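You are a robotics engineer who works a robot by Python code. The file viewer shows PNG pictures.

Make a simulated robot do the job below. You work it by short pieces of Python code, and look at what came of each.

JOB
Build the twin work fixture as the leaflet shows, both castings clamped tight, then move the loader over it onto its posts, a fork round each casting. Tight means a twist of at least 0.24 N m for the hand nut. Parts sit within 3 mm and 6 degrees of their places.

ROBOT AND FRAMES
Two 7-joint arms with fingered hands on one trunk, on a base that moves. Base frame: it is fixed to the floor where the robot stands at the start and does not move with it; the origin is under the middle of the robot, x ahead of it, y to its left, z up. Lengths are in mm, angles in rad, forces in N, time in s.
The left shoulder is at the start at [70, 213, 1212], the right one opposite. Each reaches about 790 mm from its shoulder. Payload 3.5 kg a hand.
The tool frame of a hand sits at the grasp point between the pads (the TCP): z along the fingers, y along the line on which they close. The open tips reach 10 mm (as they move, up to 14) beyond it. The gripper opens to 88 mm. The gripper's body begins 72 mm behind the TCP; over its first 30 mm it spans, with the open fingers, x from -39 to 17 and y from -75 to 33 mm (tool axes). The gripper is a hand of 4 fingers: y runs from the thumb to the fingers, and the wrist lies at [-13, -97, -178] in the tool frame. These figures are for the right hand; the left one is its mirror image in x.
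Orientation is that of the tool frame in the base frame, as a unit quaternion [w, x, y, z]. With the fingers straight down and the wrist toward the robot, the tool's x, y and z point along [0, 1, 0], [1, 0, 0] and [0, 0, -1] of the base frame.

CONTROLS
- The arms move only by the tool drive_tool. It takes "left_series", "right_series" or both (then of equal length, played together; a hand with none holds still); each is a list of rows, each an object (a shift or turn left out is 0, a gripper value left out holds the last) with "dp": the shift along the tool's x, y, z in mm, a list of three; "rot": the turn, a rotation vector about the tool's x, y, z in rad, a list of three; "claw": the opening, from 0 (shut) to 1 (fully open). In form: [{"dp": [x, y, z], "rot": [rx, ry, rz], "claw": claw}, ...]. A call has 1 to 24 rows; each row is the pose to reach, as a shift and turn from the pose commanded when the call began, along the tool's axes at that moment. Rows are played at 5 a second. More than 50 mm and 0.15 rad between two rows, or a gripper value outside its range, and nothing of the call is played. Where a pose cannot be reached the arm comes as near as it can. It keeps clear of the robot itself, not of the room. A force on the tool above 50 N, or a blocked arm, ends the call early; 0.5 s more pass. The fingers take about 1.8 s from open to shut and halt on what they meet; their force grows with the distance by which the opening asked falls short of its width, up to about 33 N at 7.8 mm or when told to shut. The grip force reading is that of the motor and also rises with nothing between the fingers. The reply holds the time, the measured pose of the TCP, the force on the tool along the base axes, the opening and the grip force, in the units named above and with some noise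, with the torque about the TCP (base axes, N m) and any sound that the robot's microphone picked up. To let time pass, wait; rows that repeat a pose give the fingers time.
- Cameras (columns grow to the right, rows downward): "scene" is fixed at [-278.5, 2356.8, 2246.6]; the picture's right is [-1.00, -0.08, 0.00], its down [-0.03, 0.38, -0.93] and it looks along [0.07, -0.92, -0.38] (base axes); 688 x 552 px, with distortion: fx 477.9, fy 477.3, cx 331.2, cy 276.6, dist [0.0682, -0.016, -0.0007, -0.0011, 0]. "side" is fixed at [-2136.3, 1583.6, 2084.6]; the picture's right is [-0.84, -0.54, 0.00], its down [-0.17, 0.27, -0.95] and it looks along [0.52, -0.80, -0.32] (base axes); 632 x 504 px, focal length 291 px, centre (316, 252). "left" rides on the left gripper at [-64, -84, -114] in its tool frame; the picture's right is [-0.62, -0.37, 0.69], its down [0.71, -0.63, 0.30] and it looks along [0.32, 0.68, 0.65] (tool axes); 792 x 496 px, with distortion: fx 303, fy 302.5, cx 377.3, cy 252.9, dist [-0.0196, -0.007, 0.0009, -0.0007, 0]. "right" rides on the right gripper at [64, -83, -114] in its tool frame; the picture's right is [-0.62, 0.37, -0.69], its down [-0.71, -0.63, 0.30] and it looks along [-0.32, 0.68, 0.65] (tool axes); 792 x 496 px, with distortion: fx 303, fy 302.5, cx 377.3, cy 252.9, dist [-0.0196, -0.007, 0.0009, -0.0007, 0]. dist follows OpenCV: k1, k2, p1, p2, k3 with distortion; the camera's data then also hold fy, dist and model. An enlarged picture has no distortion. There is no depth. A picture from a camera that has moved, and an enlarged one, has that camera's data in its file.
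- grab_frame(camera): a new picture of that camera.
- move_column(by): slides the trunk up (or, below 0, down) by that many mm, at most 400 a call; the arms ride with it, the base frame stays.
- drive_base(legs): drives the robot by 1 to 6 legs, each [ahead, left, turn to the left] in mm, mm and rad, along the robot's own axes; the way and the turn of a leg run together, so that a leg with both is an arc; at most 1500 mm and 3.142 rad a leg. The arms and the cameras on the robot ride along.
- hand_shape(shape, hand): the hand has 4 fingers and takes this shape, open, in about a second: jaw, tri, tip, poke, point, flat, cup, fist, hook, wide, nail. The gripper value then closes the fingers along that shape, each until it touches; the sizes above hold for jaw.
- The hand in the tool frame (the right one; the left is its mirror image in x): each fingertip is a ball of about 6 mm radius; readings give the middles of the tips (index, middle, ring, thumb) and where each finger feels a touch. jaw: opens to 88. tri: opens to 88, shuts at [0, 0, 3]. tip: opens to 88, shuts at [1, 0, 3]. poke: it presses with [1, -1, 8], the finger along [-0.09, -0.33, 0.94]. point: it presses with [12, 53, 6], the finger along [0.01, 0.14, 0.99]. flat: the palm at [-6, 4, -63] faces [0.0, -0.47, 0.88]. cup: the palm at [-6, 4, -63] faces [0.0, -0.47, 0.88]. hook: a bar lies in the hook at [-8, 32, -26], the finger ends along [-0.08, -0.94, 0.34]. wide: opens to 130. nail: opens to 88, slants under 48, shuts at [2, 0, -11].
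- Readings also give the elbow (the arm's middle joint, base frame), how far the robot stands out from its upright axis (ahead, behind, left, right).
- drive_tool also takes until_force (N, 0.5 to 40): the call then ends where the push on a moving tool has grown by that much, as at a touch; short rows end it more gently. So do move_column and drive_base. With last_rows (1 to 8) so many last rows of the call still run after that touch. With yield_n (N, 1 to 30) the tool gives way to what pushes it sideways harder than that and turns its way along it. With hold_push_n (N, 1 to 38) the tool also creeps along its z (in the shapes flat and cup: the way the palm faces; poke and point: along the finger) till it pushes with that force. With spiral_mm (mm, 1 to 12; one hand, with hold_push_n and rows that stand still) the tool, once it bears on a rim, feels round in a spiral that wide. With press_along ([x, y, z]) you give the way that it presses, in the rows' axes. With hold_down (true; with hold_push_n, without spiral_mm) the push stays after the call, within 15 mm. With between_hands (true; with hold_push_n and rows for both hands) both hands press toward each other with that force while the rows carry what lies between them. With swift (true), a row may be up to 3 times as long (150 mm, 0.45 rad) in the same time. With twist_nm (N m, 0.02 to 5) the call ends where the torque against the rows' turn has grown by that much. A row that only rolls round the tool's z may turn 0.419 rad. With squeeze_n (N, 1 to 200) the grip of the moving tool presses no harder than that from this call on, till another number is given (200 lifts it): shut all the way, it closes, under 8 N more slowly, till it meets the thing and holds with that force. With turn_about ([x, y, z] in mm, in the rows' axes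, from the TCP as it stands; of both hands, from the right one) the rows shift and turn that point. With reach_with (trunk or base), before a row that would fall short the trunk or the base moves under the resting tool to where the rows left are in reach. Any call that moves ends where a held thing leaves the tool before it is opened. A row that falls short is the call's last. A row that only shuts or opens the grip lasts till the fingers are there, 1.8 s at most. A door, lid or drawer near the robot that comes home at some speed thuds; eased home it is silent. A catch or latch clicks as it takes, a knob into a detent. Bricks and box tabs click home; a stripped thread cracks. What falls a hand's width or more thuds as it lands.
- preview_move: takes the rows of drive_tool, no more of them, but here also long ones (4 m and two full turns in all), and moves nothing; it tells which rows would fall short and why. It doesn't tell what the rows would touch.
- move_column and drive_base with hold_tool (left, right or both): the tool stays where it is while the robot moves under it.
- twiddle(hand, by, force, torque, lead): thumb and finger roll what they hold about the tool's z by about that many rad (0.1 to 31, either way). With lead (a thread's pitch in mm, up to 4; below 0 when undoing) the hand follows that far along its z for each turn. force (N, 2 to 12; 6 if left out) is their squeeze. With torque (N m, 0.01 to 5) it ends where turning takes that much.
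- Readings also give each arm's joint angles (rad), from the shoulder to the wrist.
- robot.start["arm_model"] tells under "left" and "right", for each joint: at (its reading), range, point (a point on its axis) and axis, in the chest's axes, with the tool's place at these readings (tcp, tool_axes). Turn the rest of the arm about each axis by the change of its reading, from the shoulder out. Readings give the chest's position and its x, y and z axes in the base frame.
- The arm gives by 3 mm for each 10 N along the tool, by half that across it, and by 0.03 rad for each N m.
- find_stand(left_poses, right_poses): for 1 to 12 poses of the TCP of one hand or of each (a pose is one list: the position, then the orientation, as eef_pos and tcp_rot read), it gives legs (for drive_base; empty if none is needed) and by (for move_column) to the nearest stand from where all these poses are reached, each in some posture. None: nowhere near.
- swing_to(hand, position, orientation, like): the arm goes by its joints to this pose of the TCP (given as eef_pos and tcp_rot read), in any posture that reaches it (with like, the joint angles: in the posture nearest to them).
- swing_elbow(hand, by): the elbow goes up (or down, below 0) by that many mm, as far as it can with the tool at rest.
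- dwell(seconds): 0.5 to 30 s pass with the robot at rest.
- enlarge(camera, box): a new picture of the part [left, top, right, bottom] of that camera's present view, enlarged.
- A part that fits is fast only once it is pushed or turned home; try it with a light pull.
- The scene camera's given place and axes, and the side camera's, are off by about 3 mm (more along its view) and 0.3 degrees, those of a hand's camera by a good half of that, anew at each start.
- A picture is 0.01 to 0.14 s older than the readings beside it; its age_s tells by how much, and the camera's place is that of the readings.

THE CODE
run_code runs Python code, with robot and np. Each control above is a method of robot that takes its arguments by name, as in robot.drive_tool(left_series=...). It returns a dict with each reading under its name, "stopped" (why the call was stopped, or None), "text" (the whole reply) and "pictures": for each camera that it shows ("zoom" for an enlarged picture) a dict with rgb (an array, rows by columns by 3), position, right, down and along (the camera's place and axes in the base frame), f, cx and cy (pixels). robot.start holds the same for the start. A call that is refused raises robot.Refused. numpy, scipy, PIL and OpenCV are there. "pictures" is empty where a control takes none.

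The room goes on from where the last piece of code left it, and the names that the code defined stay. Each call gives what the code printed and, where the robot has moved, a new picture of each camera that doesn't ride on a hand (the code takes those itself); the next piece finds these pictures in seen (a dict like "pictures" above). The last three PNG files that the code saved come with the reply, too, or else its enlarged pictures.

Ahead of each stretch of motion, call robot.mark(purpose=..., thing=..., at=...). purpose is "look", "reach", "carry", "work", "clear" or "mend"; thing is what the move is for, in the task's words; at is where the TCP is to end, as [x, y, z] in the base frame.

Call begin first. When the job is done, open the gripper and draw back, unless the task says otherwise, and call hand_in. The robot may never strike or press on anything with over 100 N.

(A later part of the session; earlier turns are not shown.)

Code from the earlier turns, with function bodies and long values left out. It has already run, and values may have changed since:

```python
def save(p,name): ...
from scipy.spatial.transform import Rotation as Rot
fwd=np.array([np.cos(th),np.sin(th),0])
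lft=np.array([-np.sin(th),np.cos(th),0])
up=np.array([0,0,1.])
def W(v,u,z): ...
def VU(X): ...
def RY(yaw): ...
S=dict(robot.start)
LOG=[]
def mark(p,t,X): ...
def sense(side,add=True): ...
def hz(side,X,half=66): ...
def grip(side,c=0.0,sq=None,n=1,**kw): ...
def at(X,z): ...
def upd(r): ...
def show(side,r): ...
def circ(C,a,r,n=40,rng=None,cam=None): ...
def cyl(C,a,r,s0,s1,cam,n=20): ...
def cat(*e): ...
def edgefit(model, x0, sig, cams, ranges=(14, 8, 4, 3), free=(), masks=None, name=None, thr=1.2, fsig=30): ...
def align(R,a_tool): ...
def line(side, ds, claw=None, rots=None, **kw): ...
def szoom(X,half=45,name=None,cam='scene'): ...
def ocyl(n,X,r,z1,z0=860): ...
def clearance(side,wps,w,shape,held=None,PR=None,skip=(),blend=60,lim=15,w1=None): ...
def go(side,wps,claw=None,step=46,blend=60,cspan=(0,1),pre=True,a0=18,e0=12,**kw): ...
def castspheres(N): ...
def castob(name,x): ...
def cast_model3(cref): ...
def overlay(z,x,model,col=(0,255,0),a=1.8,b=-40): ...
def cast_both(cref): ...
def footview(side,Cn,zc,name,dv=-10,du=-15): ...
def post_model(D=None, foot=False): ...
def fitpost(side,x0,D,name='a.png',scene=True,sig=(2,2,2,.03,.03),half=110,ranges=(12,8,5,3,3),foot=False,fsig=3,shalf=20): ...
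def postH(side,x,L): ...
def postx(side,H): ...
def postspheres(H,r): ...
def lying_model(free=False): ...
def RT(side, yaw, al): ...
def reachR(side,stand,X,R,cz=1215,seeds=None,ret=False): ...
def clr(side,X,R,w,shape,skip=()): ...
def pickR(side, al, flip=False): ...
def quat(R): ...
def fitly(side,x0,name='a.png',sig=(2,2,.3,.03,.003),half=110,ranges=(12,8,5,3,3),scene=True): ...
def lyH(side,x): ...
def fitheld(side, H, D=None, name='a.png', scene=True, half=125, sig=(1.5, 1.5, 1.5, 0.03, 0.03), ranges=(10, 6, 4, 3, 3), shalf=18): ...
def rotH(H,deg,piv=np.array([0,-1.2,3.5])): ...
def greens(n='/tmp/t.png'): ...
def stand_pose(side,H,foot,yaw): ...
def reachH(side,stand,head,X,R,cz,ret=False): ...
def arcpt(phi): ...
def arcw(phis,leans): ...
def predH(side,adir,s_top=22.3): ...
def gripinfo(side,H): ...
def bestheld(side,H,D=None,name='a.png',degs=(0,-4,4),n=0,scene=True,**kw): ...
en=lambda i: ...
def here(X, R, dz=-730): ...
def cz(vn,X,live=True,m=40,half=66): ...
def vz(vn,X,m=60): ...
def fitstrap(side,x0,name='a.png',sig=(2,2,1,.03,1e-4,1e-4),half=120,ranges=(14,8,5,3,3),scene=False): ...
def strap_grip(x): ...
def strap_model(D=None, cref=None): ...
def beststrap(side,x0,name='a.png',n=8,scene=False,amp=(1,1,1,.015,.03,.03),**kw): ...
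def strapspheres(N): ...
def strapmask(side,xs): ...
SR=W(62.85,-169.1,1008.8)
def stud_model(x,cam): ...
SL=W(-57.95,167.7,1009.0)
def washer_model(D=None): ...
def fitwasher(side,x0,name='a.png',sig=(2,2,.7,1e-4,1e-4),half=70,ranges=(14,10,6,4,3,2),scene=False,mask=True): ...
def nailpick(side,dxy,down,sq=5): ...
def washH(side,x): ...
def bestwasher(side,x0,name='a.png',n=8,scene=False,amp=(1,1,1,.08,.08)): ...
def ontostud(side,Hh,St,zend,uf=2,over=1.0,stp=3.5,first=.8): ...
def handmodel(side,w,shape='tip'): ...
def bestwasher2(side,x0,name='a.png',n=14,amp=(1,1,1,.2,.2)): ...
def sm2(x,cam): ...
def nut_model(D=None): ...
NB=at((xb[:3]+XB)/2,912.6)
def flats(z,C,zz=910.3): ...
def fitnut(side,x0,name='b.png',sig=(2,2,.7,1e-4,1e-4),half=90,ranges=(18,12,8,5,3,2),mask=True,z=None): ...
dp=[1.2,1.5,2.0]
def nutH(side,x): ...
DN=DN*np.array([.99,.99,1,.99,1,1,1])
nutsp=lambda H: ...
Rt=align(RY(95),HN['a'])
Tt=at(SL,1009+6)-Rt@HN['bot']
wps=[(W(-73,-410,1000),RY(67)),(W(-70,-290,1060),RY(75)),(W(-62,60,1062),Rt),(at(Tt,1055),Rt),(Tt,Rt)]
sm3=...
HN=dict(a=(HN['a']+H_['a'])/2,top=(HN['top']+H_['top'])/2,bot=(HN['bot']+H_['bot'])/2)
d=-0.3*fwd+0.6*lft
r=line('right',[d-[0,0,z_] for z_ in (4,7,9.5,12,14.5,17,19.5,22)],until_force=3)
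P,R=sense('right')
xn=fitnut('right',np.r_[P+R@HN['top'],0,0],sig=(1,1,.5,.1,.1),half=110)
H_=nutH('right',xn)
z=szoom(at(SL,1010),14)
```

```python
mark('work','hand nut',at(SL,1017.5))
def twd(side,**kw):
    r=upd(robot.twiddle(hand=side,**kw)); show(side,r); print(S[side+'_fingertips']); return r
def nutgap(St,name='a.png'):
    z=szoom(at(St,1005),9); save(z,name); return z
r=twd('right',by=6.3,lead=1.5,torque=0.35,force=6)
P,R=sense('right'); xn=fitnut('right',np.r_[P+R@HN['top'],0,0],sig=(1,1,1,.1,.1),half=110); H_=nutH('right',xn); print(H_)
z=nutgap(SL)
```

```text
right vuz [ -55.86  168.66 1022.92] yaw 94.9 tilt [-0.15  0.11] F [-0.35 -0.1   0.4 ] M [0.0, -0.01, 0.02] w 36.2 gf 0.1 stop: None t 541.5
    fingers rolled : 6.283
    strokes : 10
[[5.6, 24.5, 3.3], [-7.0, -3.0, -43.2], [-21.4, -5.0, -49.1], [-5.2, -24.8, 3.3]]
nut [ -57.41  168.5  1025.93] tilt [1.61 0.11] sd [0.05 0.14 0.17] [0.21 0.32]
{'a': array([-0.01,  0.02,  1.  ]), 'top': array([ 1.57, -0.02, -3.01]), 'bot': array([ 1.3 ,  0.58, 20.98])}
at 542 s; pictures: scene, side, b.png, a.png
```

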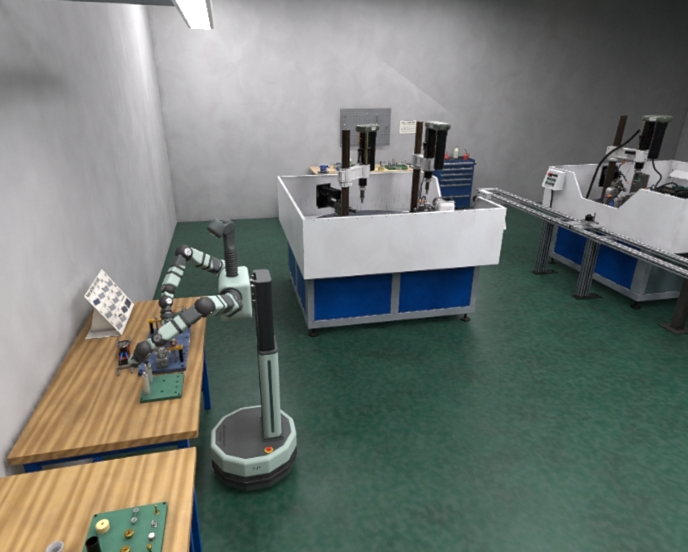

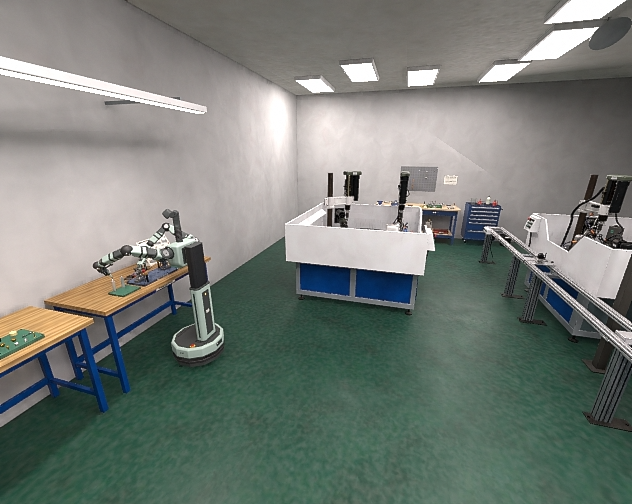

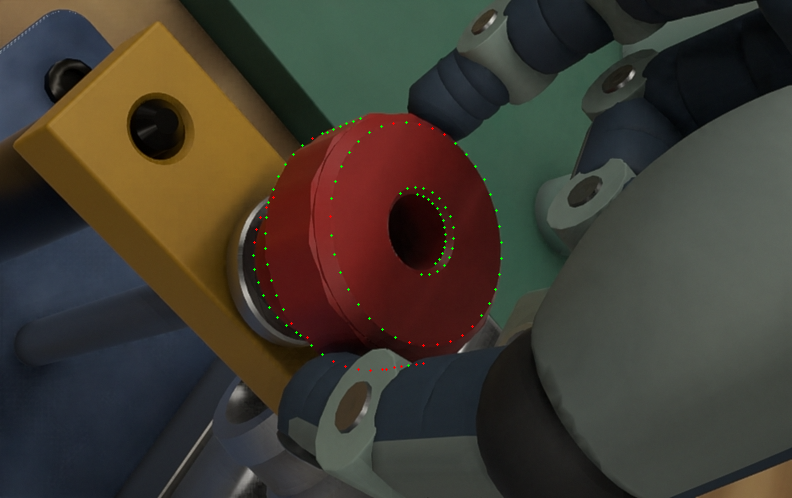

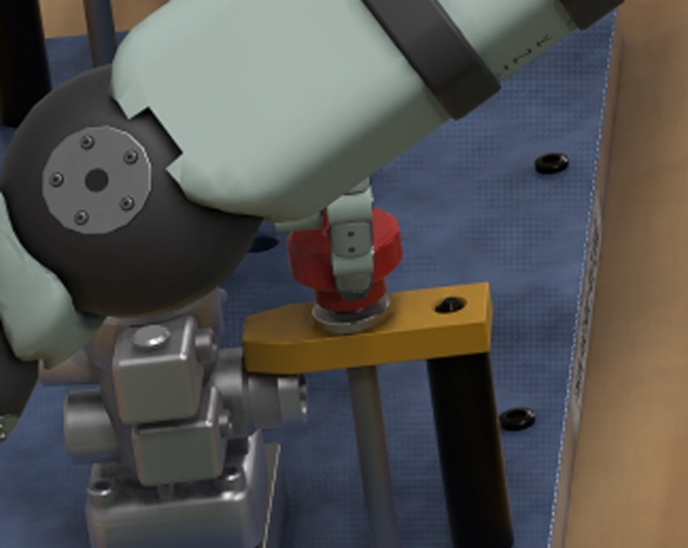

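```python
r=twd('right',by=25,lead=1.5,torque=0.35,force=6); print(r['text'][:400])
P,R=sense('right'); xn=fitnut('right',np.r_[P+R@H_['top'],0,0],sig=(1,1,1.5,.1,.1),half=110); H_=nutH('right',xn); print(H_)
z=nutgap(SL)
```

```text
right vuz [ -57.    167.24 1019.94] yaw 94.8 tilt [-0.22  0.1 ] F [-0.08  0.76  0.  ] M [-0.01, -0.01, 0.0] w 26.1 gf 8.8 stop: the arm has no room for the strokes t 589.9
    right_mean force : [0.1, 0.62, 0.27]
    right_touch : [[-0.1, 16.3, 3.9], None, None, [-0.2, -17.0, 3.2]]
    fingers rolled : 13.23
    strokes : 20
[[0.2, 18.4, 3.2], [-6.7, -1.9, -48.9], [-21.1, -4.2, -54.8], [-0.5, -21.2, 2.9]]
clock: 589.9
left_eef_pos: [724.3, 551.2, 1043.7]
left_tcp_rot: [0.137, 0.761, 0.611, -0.173]
left_wrist_force: [-0.7, 0.1, 0.5]
left_mean force: [-0.15, 0.03, 0.06]
left_moment: [-0.01, 0.01, -0.01]
left_grip_width: 43.4
left_finger_force: 0.1
left_shape: tip
left_fingertips: [[0.5, 27.1, 2.3], [6.3, -2.9, -39.3], [21.2, -5.4, -46.2], [0.0, -28.6, 2.0]]
left_joint angles: [2.576, 1.004, -0.091, 1
nut [ -58.64  167.56 1021.26] tilt [ 1.6  -0.13] sd [0.04 0.15 0.18] [0.2 0.3]
{'a': array([-0.02,  0.02,  1.  ]), 'top': array([ 1.62,  0.46, -1.32]), 'bot': array([ 1.23,  1.02, 22.67])}
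at 590 s; pictures: scene, side, b.png, a.png
```

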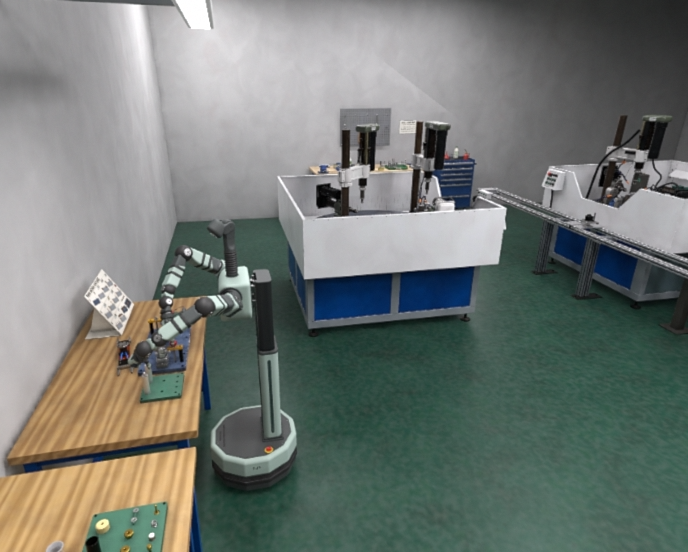

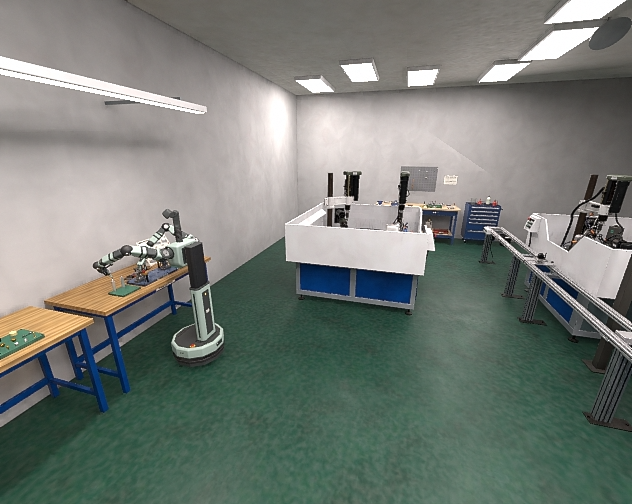

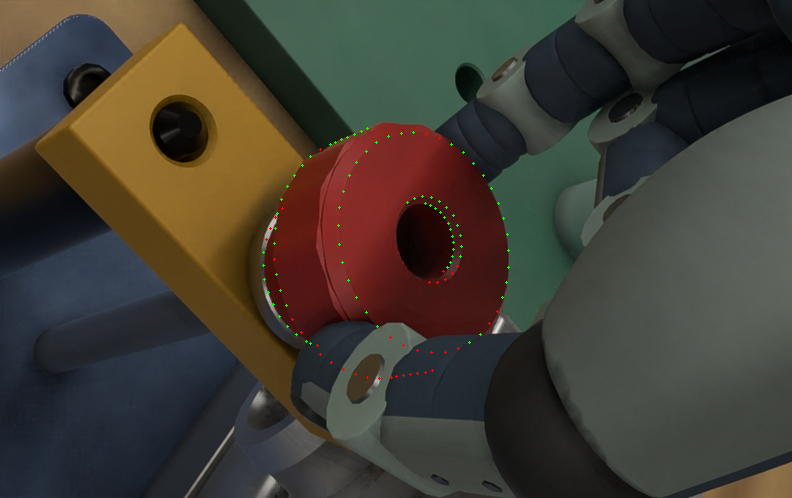

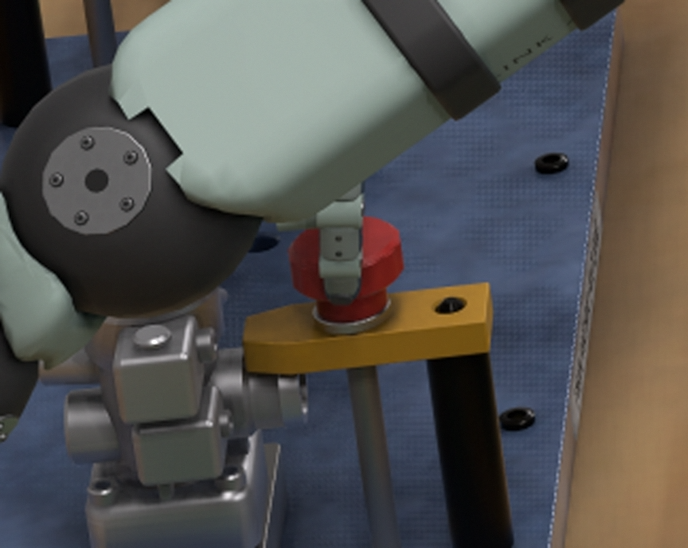

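```python
ax_=[2.1,-0.35,0]
rows=[{'rot':[0,0,float(a_)]} for a_ in np.arange(.05,.96,.05)]
pv=robot.preview_move(right_series=rows); print(pv['text'][:300])
r=grip('right',0.0,sq=18)
```

```text
every row is in reach
right fingertips at the last pose, as now bent (base frame): [[707.0, 306.0, 1015.0], [701.0, 284.0, 1068.0], [712.0, 275.0, 1074.0], [685.0, 272.0, 1016.0]]
right vuz [ -54.13  167.52 1019.15] yaw 94.7 tilt [-0.07  0.14] F [3.69 0.43 0.5 ] M [0.08, -0.03, -0.11] w 27.6 gf 17.6 stop: None t 590.6
    right_mean force : [0.72, 0.7, -0.01]
    right_touch : [[7.2, 15.5, 4.4], None, None, [-0.3, -15.3, 1.8]]
[[7.2, 19.0, 3.8], [-6.7, -1.9, -48.9], [-21.1, -4.2, -54.8], [0.1, -19.8, 2.6]]
at 591 s; pictures: scene, side
```

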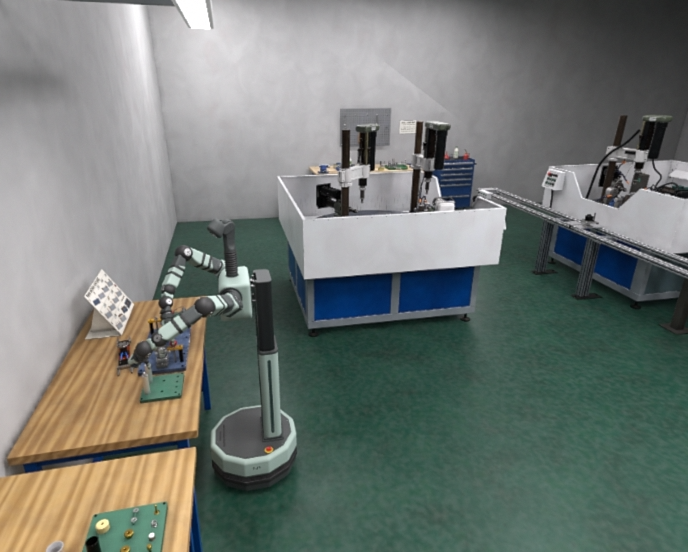

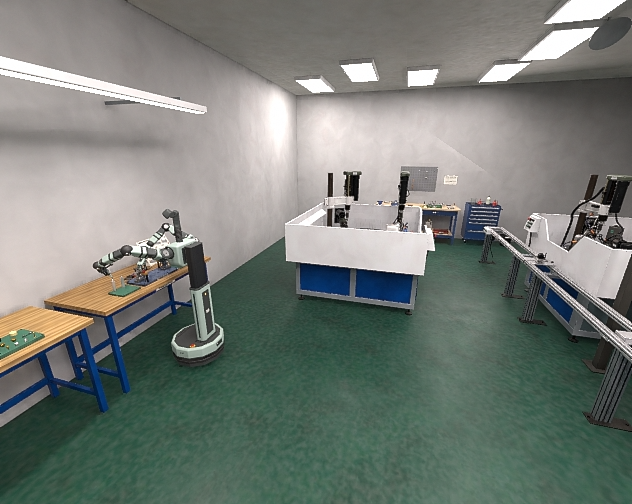

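```python
mark('reach','hand nut',at(SL,1018))
r=grip('right',44/88,sq=25)
P,R=sense('right'); Rb=RY(120); gT=np.array([0,-0.6,3.2]); Tb=at(SL,1021.2-6)-Rb@gT
clearance('right',[(Tb+[0,0,16],Rb),(Tb,Rb)],50,'tri',blend=5)
r=go('right',[(Tb+[0,0,16],Rb)],claw=60/88,step=40,a0=25,e0=20)
r=upd(robot.hand_shape(shape='tri',hand='right')); show('right',r); print(S['right_fingertips'])
xn=fitnut('right',np.r_[at(SL,1021.2),0,0],sig=(1.5,1.5,.6,1e-4,1e-4),half=110)
z=nutgap(SL)
```

```text
right vuz [ -57.18  167.58 1019.8 ] yaw 94.8 tilt [-0.22  0.07] F [-0.81 -0.59  0.3 ] M [0.01, 0.0, -0.01] w 43.9 gf 0.1 stop: None t 592.1
    right_mean force : [0.73, 0.47, -0.04]
[[0.0, 27.9, 3.5], [-6.9, -3.7, -41.7], [-21.6, -6.6, -47.1], [-0.1, -28.9, 1.9]]
clearance {}
right vuz [ -57.1   166.9  1034.83] yaw 120.1 tilt [ 0.2  -0.23] F [-0.26  0.5  -0.9 ] M [-0.03, -0.01, -0.03] w 59.0 gf 0.0 stop: None t 593.5
right vuz [ -57.5   166.96 1034.76] yaw 119.9 tilt [ 0.14 -0.21] F [-0.76  0.24  0.  ] M [0.03, -0.04, -0.02] w 87.0 gf 0.0 stop: None t 594.4
[[6.8, 50.3, 2.3], [-7.7, 47.2, 4.4], [-20.7, -6.2, -46.8], [-1.0, -49.7, 1.0]]
nut [ -58.45  165.71 1022.71] tilt [0. 0.] sd [0.03 0.12 0.16] [0.01 0.01]
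at 594 s; pictures: scene, side, b.png, a.png
```

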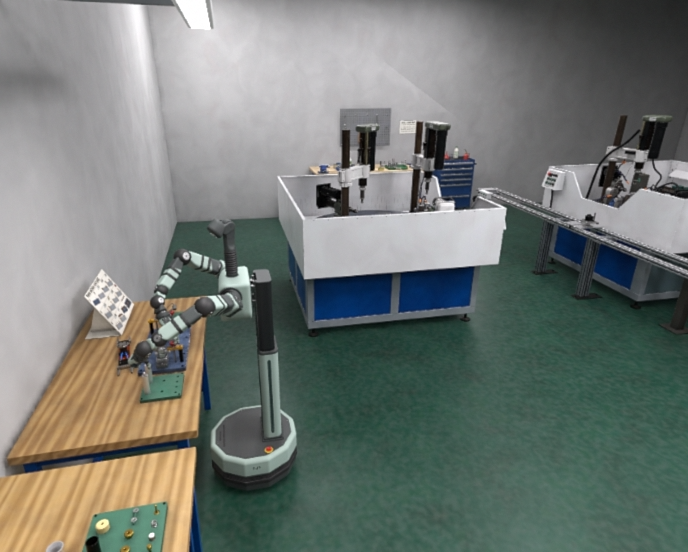

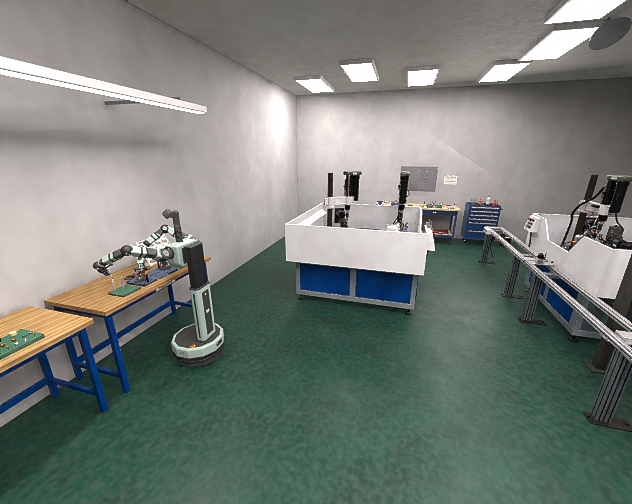

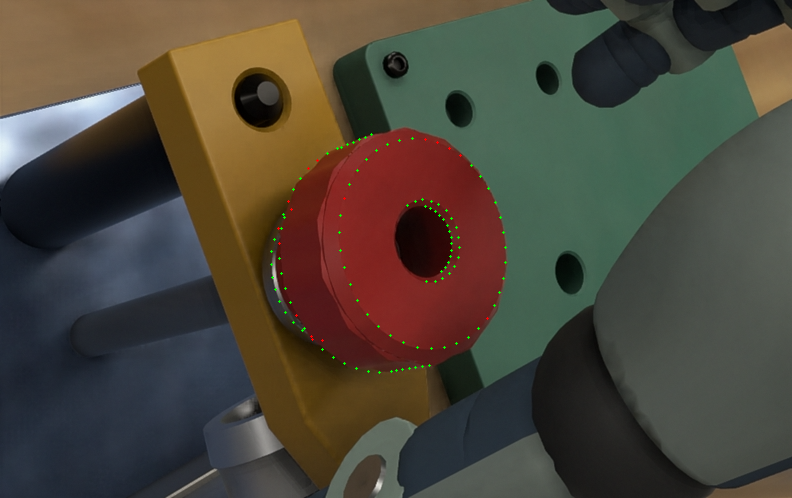

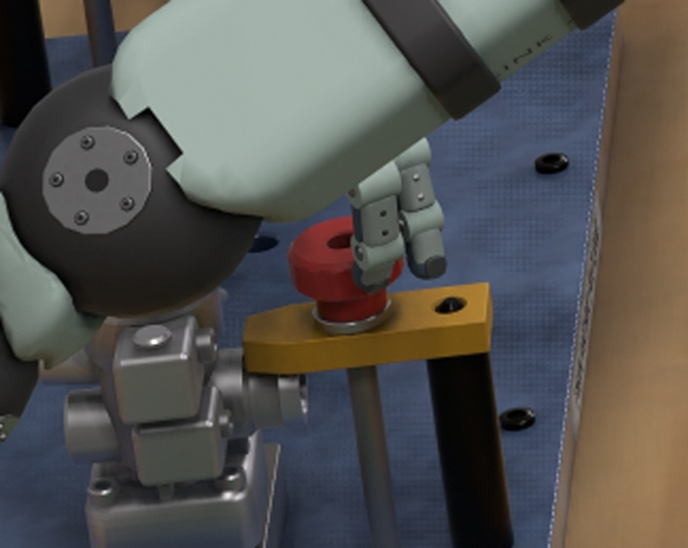

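```python
Cn=W(-58.3,167.2,1021.2); Tb=at(Cn,1021.2-6)-Rb@gT
mark('reach','hand nut',Tb)
r=go('right',[(Tb,Rb)],claw=44/88,step=5,a0=4,e0=3)
xn=fitnut('right',np.r_[Cn,0,0],sig=(1.5,1.5,.6,1e-4,1e-4),half=110); H_=nutH('right',xn); print(H_, S['right_fingertips'])
```

```text
right vuz [ -57.83  170.11 1016.73] yaw 119.8 tilt [ 0.18 -0.23] F [-0.25 -0.13  0.1 ] M [0.04, 0.0, 0.02] w 48.7 gf 6.0 stop: None t 595.7
nut [ -57.76  168.07 1022.2 ] tilt [ 0. -0.] sd [0.03 0.11 0.13] [0.01 0.01]
{'a': array([0.  , 0.01, 1.  ]), 'top': array([ 0.95, -1.83, -5.47]), 'bot': array([ 0.97, -1.7 , 18.53])} [[6.9, 29.6, 2.3], [-8.5, 29.0, 3.9], [-20.7, -6.2, -46.8], [0.4, -31.3, 2.8]]
at 596 s; pictures: scene, side, b.png
```

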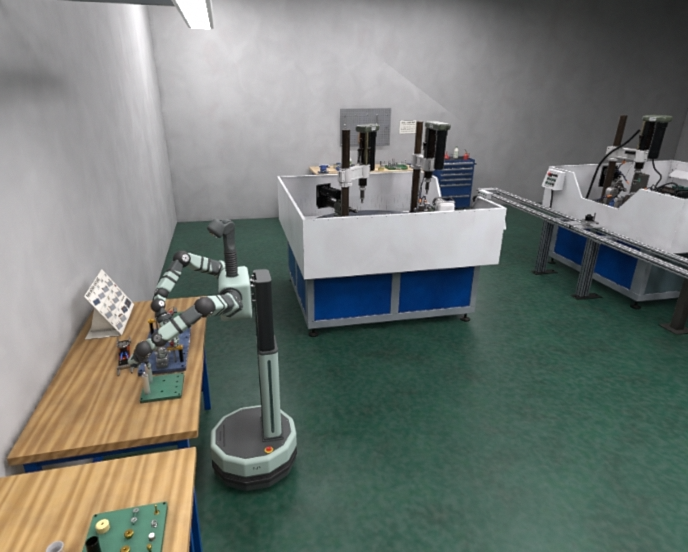

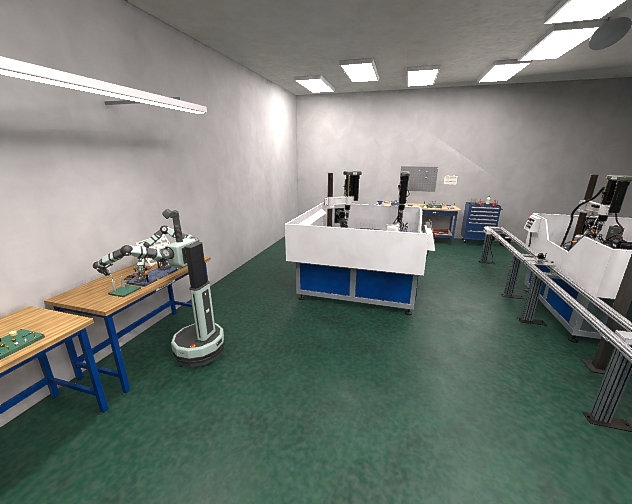

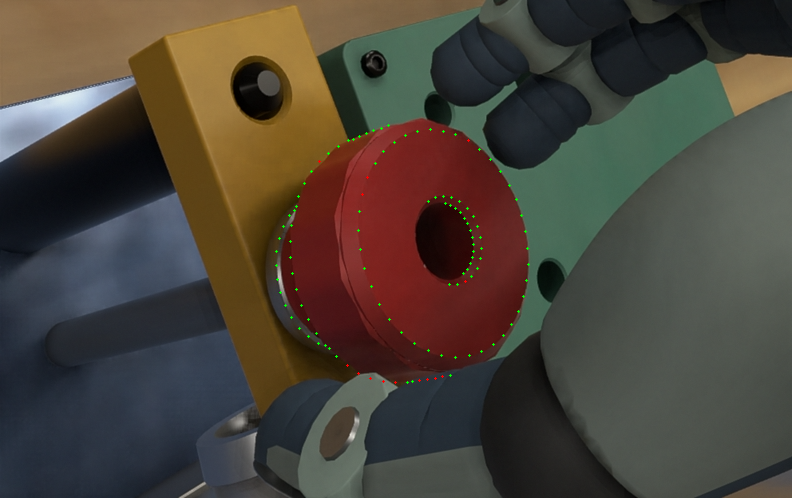

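```python
dp=[0.9,-0.7,-1.8]
r=upd(robot.drive_tool(right_series=[{'dp':dp,'claw':40/88},{'dp':dp,'claw':0.0}],squeeze_n=24)); show('right',r); print(S['right_fingertips'])
xn=fitnut('right',np.r_[Cn,0,0],sig=(1.5,1.5,.6,1e-4,1e-4),half=110); H_=nutH('right',xn); print(H_); ZK=[fitnut.z]
```

```text
right vuz [ -59.02  167.84 1018.74] yaw 119.9 tilt [ 0.14 -0.16] F [-2.02  1.25  0.2 ] M [0.0, 0.01, -0.04] w 27.0 gf 16.8 stop: None t 597.2
    right_touch : [[7.0, 13.2, 3.5], [-6.4, 13.5, 3.1], None, [0.2, -17.5, 1.9]]
[[7.8, 17.2, 3.1], [-7.4, 17.5, 2.3], [-21.2, -6.6, -48.3], [1.5, -21.9, 2.4]]
nut [ -57.86  166.37 1021.55] tilt [ 0. -0.] sd [0.04 0.14 0.15] [0.01 0.01]
{'a': array([0., 0., 1.]), 'top': array([-0.28, -1.86, -2.8 ]), 'bot': array([-0.27, -1.77, 21.2 ])}
at 597 s; pictures: scene, side, b.png
```

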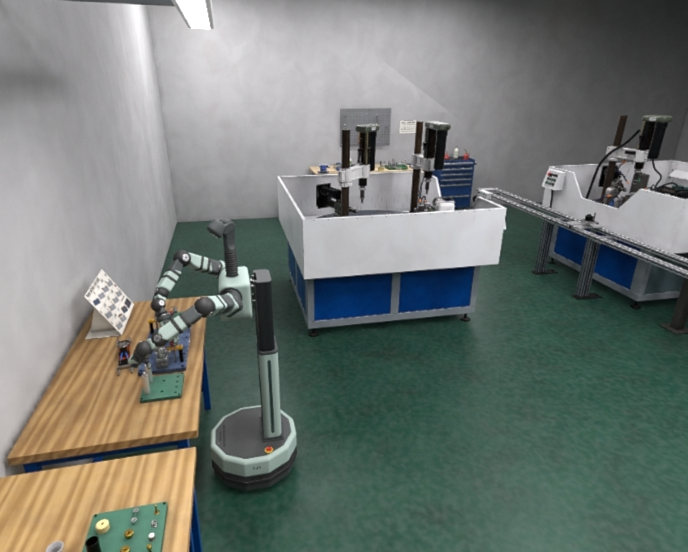

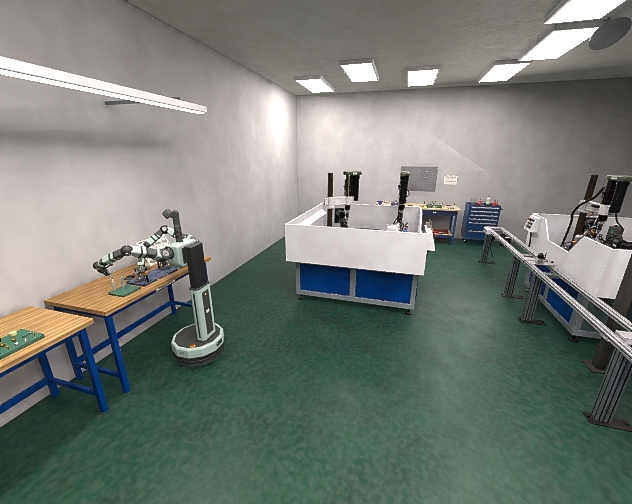

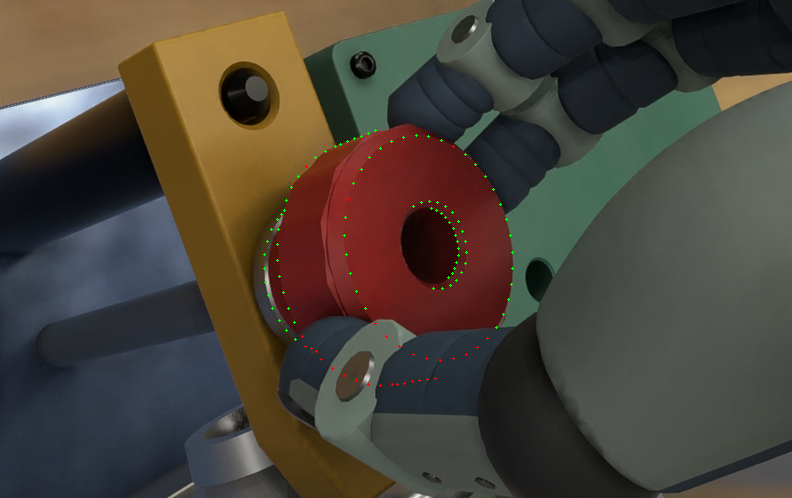

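```python
mark('work','hand nut',Tb)
rows=[{'rot':[0,0,float(a_)]} for a_ in np.arange(.05,1.21,.05)]
r=upd(robot.drive_tool(right_series=rows,twist_nm=0.38,turn_about=[0,-1.6,0])); show('right',r); print(S['right_fingertips'])
xn=fitnut('right',np.r_[Cn,0,0],sig=(1.5,1.5,.6,1e-4,1e-4),half=110); H_=nutH('right',xn); print(H_); ZK.append(fitnut.z)
```

```text
right vuz [ -59.93  170.08 1019.65] yaw 52.3 tilt [0.14 0.21] F [-4.69  3.12 -0.5 ] M [0.01, -0.02, 0.39] w 21.3 gf 24.0 stop: None t 604.0
    right_touch : [[6.3, 12.2, 3.0], [-6.6, 15.8, 3.6], None, [-1.9, -17.1, 1.5]]
[[7.9, 15.4, 3.3], [-7.4, 18.9, 4.4], [-20.6, -4.6, -55.5], [-1.7, -20.9, 1.9]]
nut [ -58.27  167.55 1022.59] tilt [ 0. -0.] sd [0.13 0.09 0.17] [0.01 0.01]
{'a': array([-0., -0.,  1.]), 'top': array([-2.86, -0.97, -2.95]), 'bot': array([-2.87, -1.07, 21.05])}
at 604 s; pictures: scene, side, b.png
```

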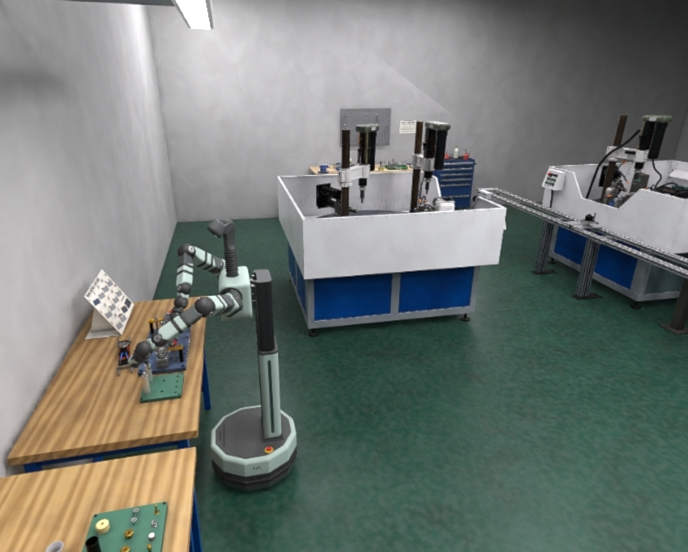

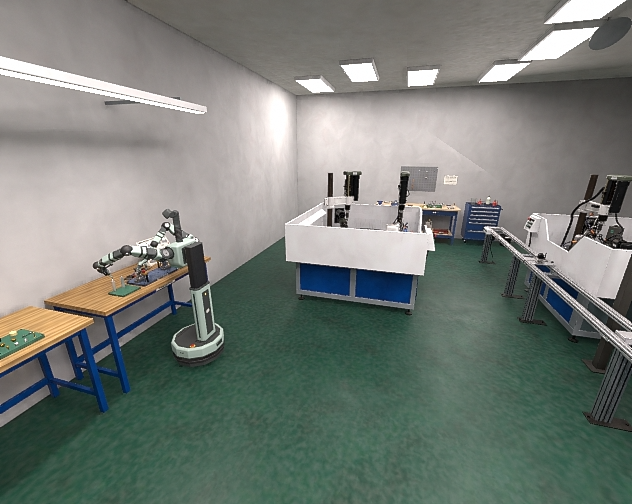

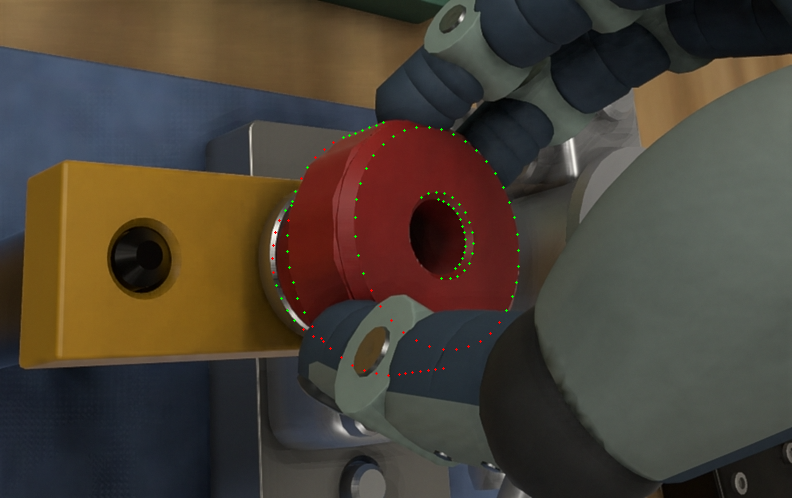

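```python
ocyl('nutA',Cn,18,1021.3,997)
P,R=sense('right'); mark('clear','hand nut',P+[0,0,35])
r=grip('right',43/88)
z=hz('right',at(Cn,1005),80); save(z,'a.png')
P,R=sense('right'); Rn=RY(65); gN=np.array([0.2,-0.5,2.7]); TnB=at(NB,906.3)-Rn@gN
wps=[(P+[0,0,36],R),(W(-50,60,1062),RY(55)),(W(0,-300,1050),RY(62)),(at(TnB,990),Rn),(at(TnB,945),Rn)]
clearance('right',wps,43,'tri',blend=40,skip=('strapL',))
mark('reach','hand nut',TnB)
r=go('right',wps,blend=40,step=48,a0=10,e0=14)
r=upd(robot.hand_shape(shape='tip',hand='right')); show('right',r); print(S['right_fingertips'])
xn=fitnut('right',np.r_[NB,0,0])
z=szoom(at(SL,1005),9); save(z,'c.png')
```

```text
right vuz [ -59.79  169.37 1019.34] yaw 52.3 tilt [0.09 0.17] F [ 0.29 -0.4  -0.4 ] M [0.0, 0.01, -0.02] w 43.9 gf 0.1 stop: None t 605.9
    right_mean force : [-1.02, 0.49, -0.16]
[[6.5, 28.1, 2.5], [-6.5, 27.4, 3.4], [-20.5, -6.8, -46.3], [0.1, -29.1, 1.8]]
clearance {'nutA': (1.7, '0%', [1, -28, -4])}
right vuz [   7.25 -431.03  945.62] yaw 64.1 tilt [-0.32  0.07] F [ 0.36 -0.53  0.4 ] M [0.03, 0.02, 0.04] w 43.9 gf 0.0 stop: None t 610.6
right vuz [   7.46 -431.01  945.71] yaw 64.1 tilt [-0.33  0.06] F [-0.16  0.15  0.5 ] M [-0.02, -0.02, -0.01] w 78.7 gf 0.1 stop: None t 611.5
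[[0.3, 46.7, 2.9], [-6.5, -4.4, -36.4], [-20.5, -6.8, -46.3], [0.6, -49.6, 0.9]]
nut [  12.67 -430.81  914.07] tilt [ 0. -0.] sd [0.09 0.08 0.17] [0.01 0.01]
at 613 s; pictures: scene, side, a.png, b.png, c.png
```

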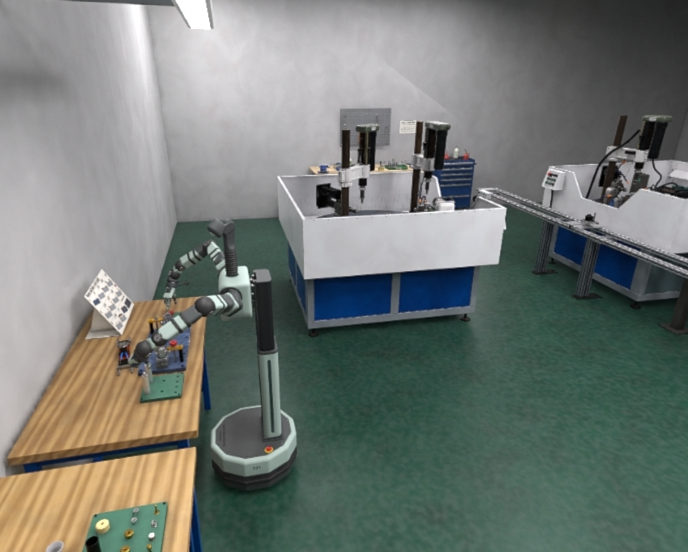

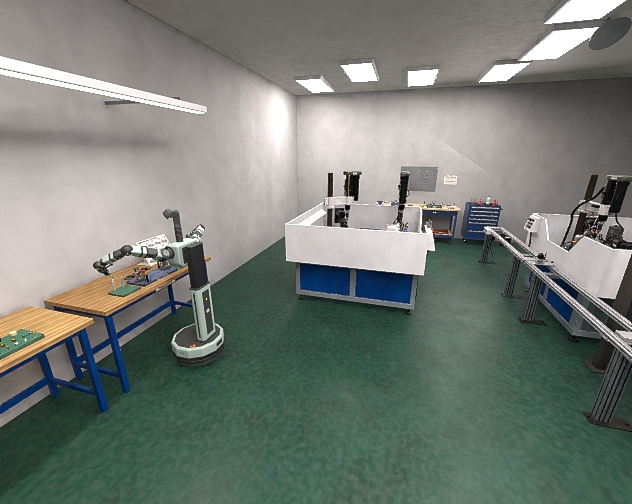

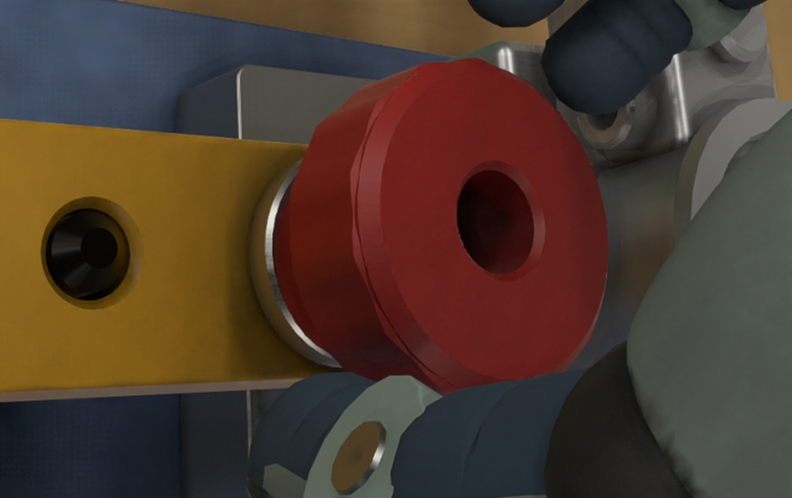

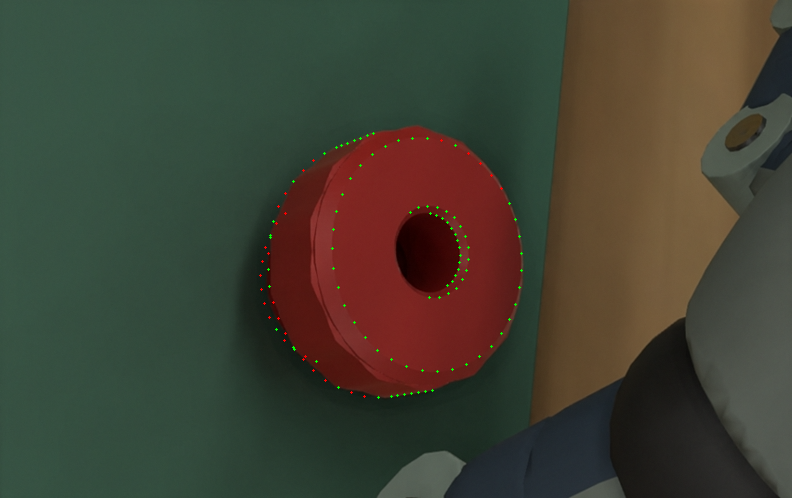

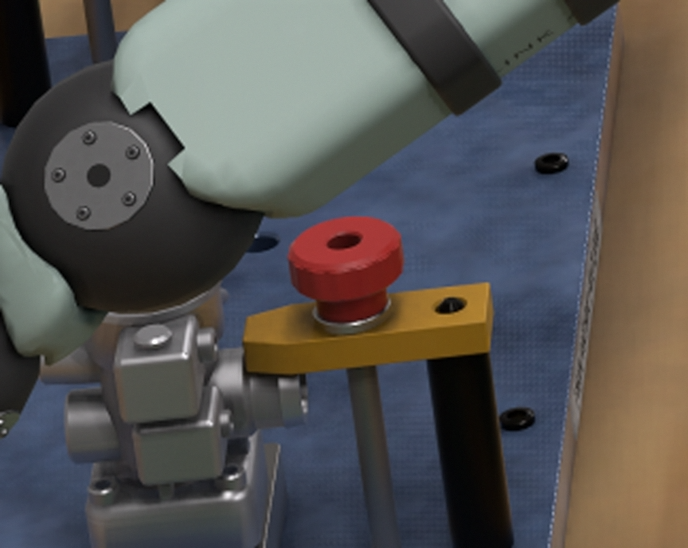

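```python
print(LOG[-2]['text'][-900:])
print(S['right_joint angles'],S.get('right_elbow'))
print([j['range'] for j in robot.start['arm_model']['right']['joints']] if 'joints' in robot.start['arm_model']['right'] else robot.start['arm_model']['right'])
for L_ in LOG[-22:]: print(L_['clock'],L_['right_joint angles'],VU(np.array(L_['right_elbow'])) if 'right_elbow' in L_ else '')
```

```text
2.9, -39.3], [21.2, -5.4, -46.2], [0.0, -28.6, 2.0]]
left_joint angles: [2.567, 1.005, -0.086, 1.374, -0.049, -1.007, -1.047]
left_elbow: [430.7, 502.0, 1331.6]
right_eef_pos: [934.7, -262.1, 945.1]
right_tcp_rot: [-0.003, 0.076, 0.997, 0.001]
right_wrist_force: [0.5, -0.4, 0.4]
right_moment: [0.03, 0.02, 0.04]
right_grip_width: 43.9
right_finger_force: 0.0
right_shape: tri
right_fingertips: [[7.7, 26.8, 2.5], [-6.5, 27.4, 3.4], [-20.5, -6.8, -46.3], [-0.1, -27.6, 1.8]]
right_joint angles: [2.494, 1.134, 0.049, 1.578, 0.335, -0.761, -2.089]
right_elbow: [699.0, -400.6, 1302.3]
right joints allow a turn about the tool's z of: [5.76, -2.443]
trunk travel left (down, up): [-779.0, 61.0]
robot x, y, heading: [398.5, 4.4, 0.3]
stands out: [532.0, 265.0, 609.0, 568.0]
chest position: [399.9, 5.6, 1215.5]
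chest axes: [[0.9555, 0.2951, -0.0025], [-0.2951, 0.9555, -0.0001], [0.0024, 0.0008, 1.0]]
[2.492, 1.134, 0.049, 1.578, 0.335, -0.761, -2.089] [699.0, -400.6, 1302.3]
{'at': [2.6735, -0.06545, 1.18054, 1.49819, 1.18194, -0.48311, -0.00192], 'range': [[-1.15192, 2.96706], [-0.40143, 2.56563], [-2.56563, 2.56563], [0.03491, 2.51327], [-1.46608, 1.46608], [-2.00713, 2.00713], [-3.00197, 3.00197]], 'point': [[67.3, -146.9, 0.1], [67.3, -214.4, 0.0], [107.0, -208.7, 79.0], [208.6, -168.8, 256.7], [297.2, 36.2, 247.8], [362.7, 36.2, 217.1], [395.9, 36.3, 173.3]], 'axis': [[0.0, -1.0, -0.0013], [0.8934, 0.0006, -0.4492], [0.4483, 0.0642, 0.8916], [-0.8374, 0.3791, 0.3937], [-0.4244, 0.003, -0.9055], [-0.0012, -1.0, -0.0027], [0.6047, 0.0014, -0.7964]], 'slides': [False, False, False, False, False, False, False], 'tcp': [460.2, 49.1, 39.6], 'tool_axes': [[-0.0003, 1.0, 0.0015], [1.0, 0.0003, 0.0037], [0.0037, 0.0016, -1.0]]}
501.6 [2.197, -0.243, 0.724, 1.597, -0.211, -0.391, -0.915] [-120.34 -139.99 1362.7 ]
503.5 [2.164, -0.258, 0.707, 1.578, -0.216, -0.377, -0.93] [-116.52 -132.38 1353.4 ]
504.6 [2.164, -0.257, 0.707, 1.578, -0.216, -0.377, -0.93] [-112.16 -135.19 1353.6 ]
509.3 [2.587, 0.782, -0.681, 1.831, -0.538, -0.668, -1.815] [-237.62 -447.04 1368.7 ]
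510.2 [2.587, 0.782, -0.681, 1.831, -0.538, -0.668, -1.815] [-237.62 -447.04 1368.7 ]
511.7 [2.463, 0.846, -0.616, 1.787, -0.536, -0.613, -1.864] [-223.31 -461.   1343.1 ]
513.5 [2.459, 0.846, -0.614, 1.794, -0.536, -0.606, -1.868] [-223.31 -461.   1343.1 ]
514.5 [2.532, 0.806, -0.663, 1.827, -0.545, -0.63, -1.843] [-232.22 -455.31 1359.6 ]
519.2 [2.363, -0.253, 0.754, 1.682, -0.19, -0.339, -0.911] [-146.25 -135.43 1401.1 ]
521.0 [2.307, -0.241, 0.782, 1.679, -0.129, -0.319, -0.958] [-131.31 -138.9  1389.1 ]
541.5 [2.304, -0.243, 0.778, 1.679, -0.129, -0.316, -0.96] [-134.19 -137.38 1386.1 ]
589.9 [2.299, -0.244, 0.775, 1.679, -0.131, -0.311, -0.963] [-133.89 -139.78 1387.5 ]
590.6 [2.299, -0.244, 0.773, 1.676, -0.131, -0.309, -0.962] [-133.42 -135.21 1388.2 ]
592.1 [2.299, -0.244, 0.775, 1.679, -0.131, -0.311, -0.963] [-133.34 -135.65 1388.1 ]
593.5 [2.238, -0.283, 0.73, 1.459, -0.298, -0.695, -1.234] [-125.18 -126.87 1369.3 ]
594.4 [2.236, -0.281, 0.731, 1.459, -0.297, -0.693, -1.232] [-125.18 -126.87 1369.3 ]
595.7 [2.206, -0.3, 0.709, 1.459, -0.298, -0.661, -1.251] [-121.25 -124.64 1359.2 ]
597.2 [2.213, -0.295, 0.712, 1.468, -0.3, -0.661, -1.25] [-124.   -124.41 1361.5 ]
604.0 [2.344, -0.274, 1.045, 1.861, 0.464, 0.113, -0.264] [-147.49 -123.53 1399.4 ]
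605.9 [2.344, -0.276, 1.047, 1.859, 0.466, 0.112, -0.264] [-149.5  -124.27 1400.6 ]
610.6 [2.494, 1.134, 0.049, 1.578, 0.335, -0.761, -2.089] [-258.98 -492.04 1302.3 ]
611.5 [2.492, 1.134, 0.049, 1.578, 0.335, -0.761, -2.089] [-258.98 -492.04 1302.3 ]
at 613 s; pictures: none, as the robot has not moved
```

```python
NB=W(13.7,-430.2,912.6); TnB=at(NB,906.3)-Rn@gN
mark('reach','hand nut',TnB)
r=go('right',[(TnB+[0,0,15],Rn),(TnB,Rn)],claw=46/88,step=12,a0=8,e0=5,cspan=(0,1),blend=10); print(S['right_fingertips'])
xn=fitnut('right',np.r_[NB,0,0],sig=(2,2,1,1e-4,1e-4),half=110); P,R=sense('right'); print(R.T@(xn[:3]-P))
```

```text
right vuz [  13.55 -429.48  907.66] yaw 65.2 tilt [-0.   -0.05] F [-0.6   0.08 -0.5 ] M [-0.02, 0.01, -0.01] w 46.3 gf 0.0 stop: None t 614.9
[[2.2, 28.5, 3.2], [-7.2, -3.3, -40.0], [-20.5, -6.8, -46.3], [0.4, -28.4, 3.4]]
nut [  12.76 -429.73  912.4 ] tilt [0. 0.] sd [0.09 0.09 0.14] [0.01 0.01]
[ 0.61 -0.56 -4.75]
at 615 s; pictures: scene, side, b.png
```

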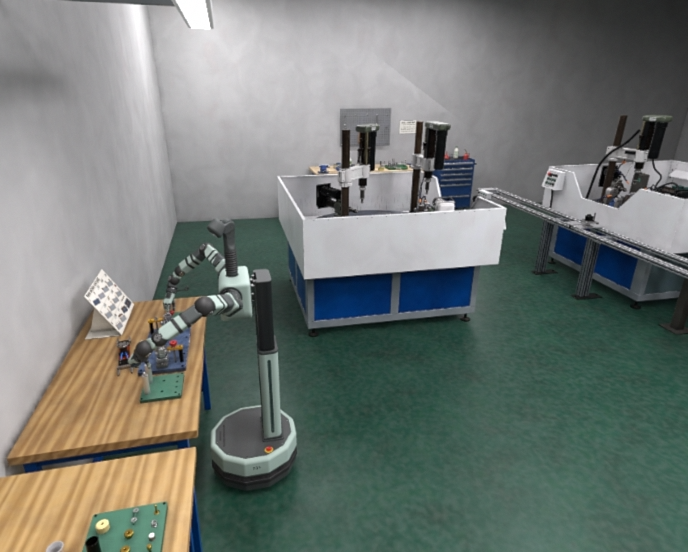

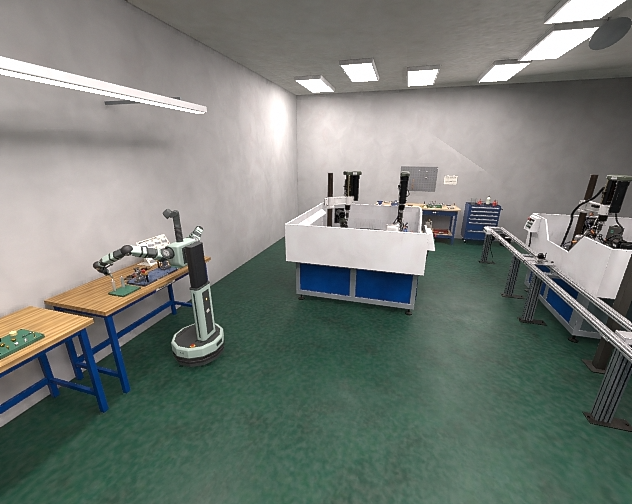

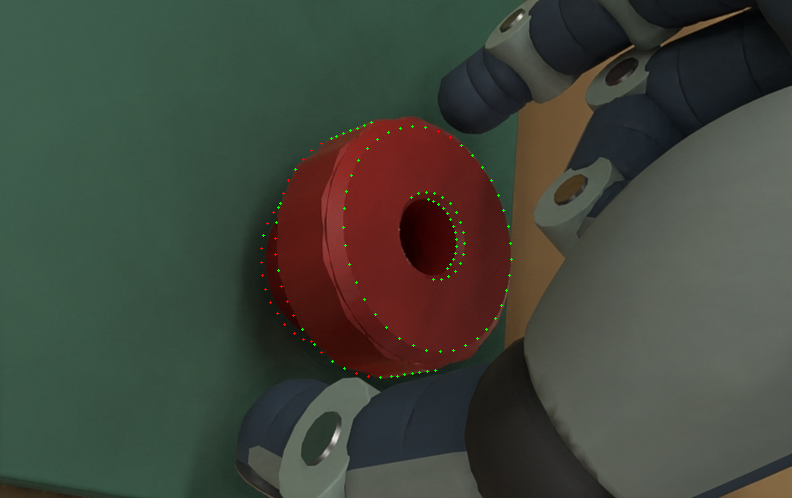

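```python
dp=[0,0,-0.8]
r=upd(robot.drive_tool(right_series=[{'dp':dp,'claw':0.0}],squeeze_n=8)); show('right',r); print(S['right_fingertips'])
xn=fitnut('right',np.r_[xn[:3],0,0],sig=(2,2,1,1e-4,1e-4),half=110,name='a.png'); HN=nutH('right',xn); print(HN)
t_=S.get('right_touch'); assert t_ and t_[0] and t_[3] and abs(t_[0][0]-t_[3][0])<3.5 and S['right_finger_force']>6
P,R=sense('right')
Rt=align(RY(90),HN['a']); Tt=at(SR,1009+6)-Rt@HN['bot']
wps=[(P+[0,0,60],R),(W(45,-330,1045),RY(78)),(at(Tt,1060)-25*lft,Rt),(at(Tt,1050),Rt),(Tt,Rt)]
clearance('right',wps,29,'tip',held=nutsp(HN),blend=45,skip=('nutB','trayR'))
mark('carry','hand nut',Tt)
r=go('right',wps,blend=45,step=42,a0=6,e0=7); print(S['right_fingertips'])
if r['stopped'] is None:
    P,R=sense('right'); xn=fitnut('right',np.r_[P+R@HN['top'],0,0],sig=(1,1,.5,.1,.1),half=110); H_=nutH('right',xn); print(H_)
    z1=hz('right',at(SR,975),130); z2=hz('right',at(SR,1000),60)
    xs_,sd=edgefit(sm3,SR.copy(),np.array([1.5,1.5,1.]),[z1,z2],ranges=(8,6,4,3,2),name='a.png'); print(VU(xs_),sd,VU(SR),'bot',VU(P+R@HN['bot']),VU(P+R@H_['bot']))
```

```text
right vuz [  13.48 -429.35  907.86] yaw 65.2 tilt [-0.   -0.04] F [-0.41  0.02 -0.1 ] M [-0.01, -0.04, 0.02] w 29.8 gf 8.0 stop: None t 616.1
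    right_touch : [[0.2, 15.9, 3.6], None, None, [0.8, -18.2, 2.0]]
[[1.1, 18.9, 2.9], [-6.9, -3.1, -41.6], [-21.6, -6.1, -49.1], [0.2, -22.5, 2.5]]
nut [  12.89 -429.75  912.01] tilt [-0.  0.] sd [0.11 0.12 0.17] [0.01 0.01]
{'a': array([0., 0., 1.]), 'top': array([ 0.37, -0.61, -4.15]), 'bot': array([ 0.38, -0.6 , 19.85])}
clearance {'bench': (9.5, '0%', 'held'), 'studR': (4.5, '100%', 'held')}
right vuz [  61.64 -169.87 1036.09] yaw 89.7 tilt [ 0.18 -0.07] F [-0.46 -0.48 -0.5 ] M [-0.01, 0.02, -0.03] w 28.5 gf 8.5 stop: None t 620.0
    right_touch : [[0.0, 15.0, 3.5], None, None, [0.4, -17.9, 1.6]]
[[0.0, 18.6, 2.5], [-6.9, -1.7, -49.0], [-20.6, -3.6, -55.5], [0.2, -22.5, 2.5]]
nut [  61.61 -170.59 1040.14] tilt [0.35 0.09] sd [0.06 0.17 0.19] [0.27 0.3 ]
{'a': array([0.  , 0.01, 1.  ]), 'top': array([ 0.01, -0.72, -4.04]), 'bot': array([ 0.08, -0.54, 19.96])}
[  61.85 -170.04 1011.23] [0.12 0.3  0.79] [  62.85 -169.1  1008.8 ] bot [  61.32 -170.49 1016.24] [  61.62 -170.44 1016.14]
at 620 s; pictures: scene, side, b.png, a.png
```

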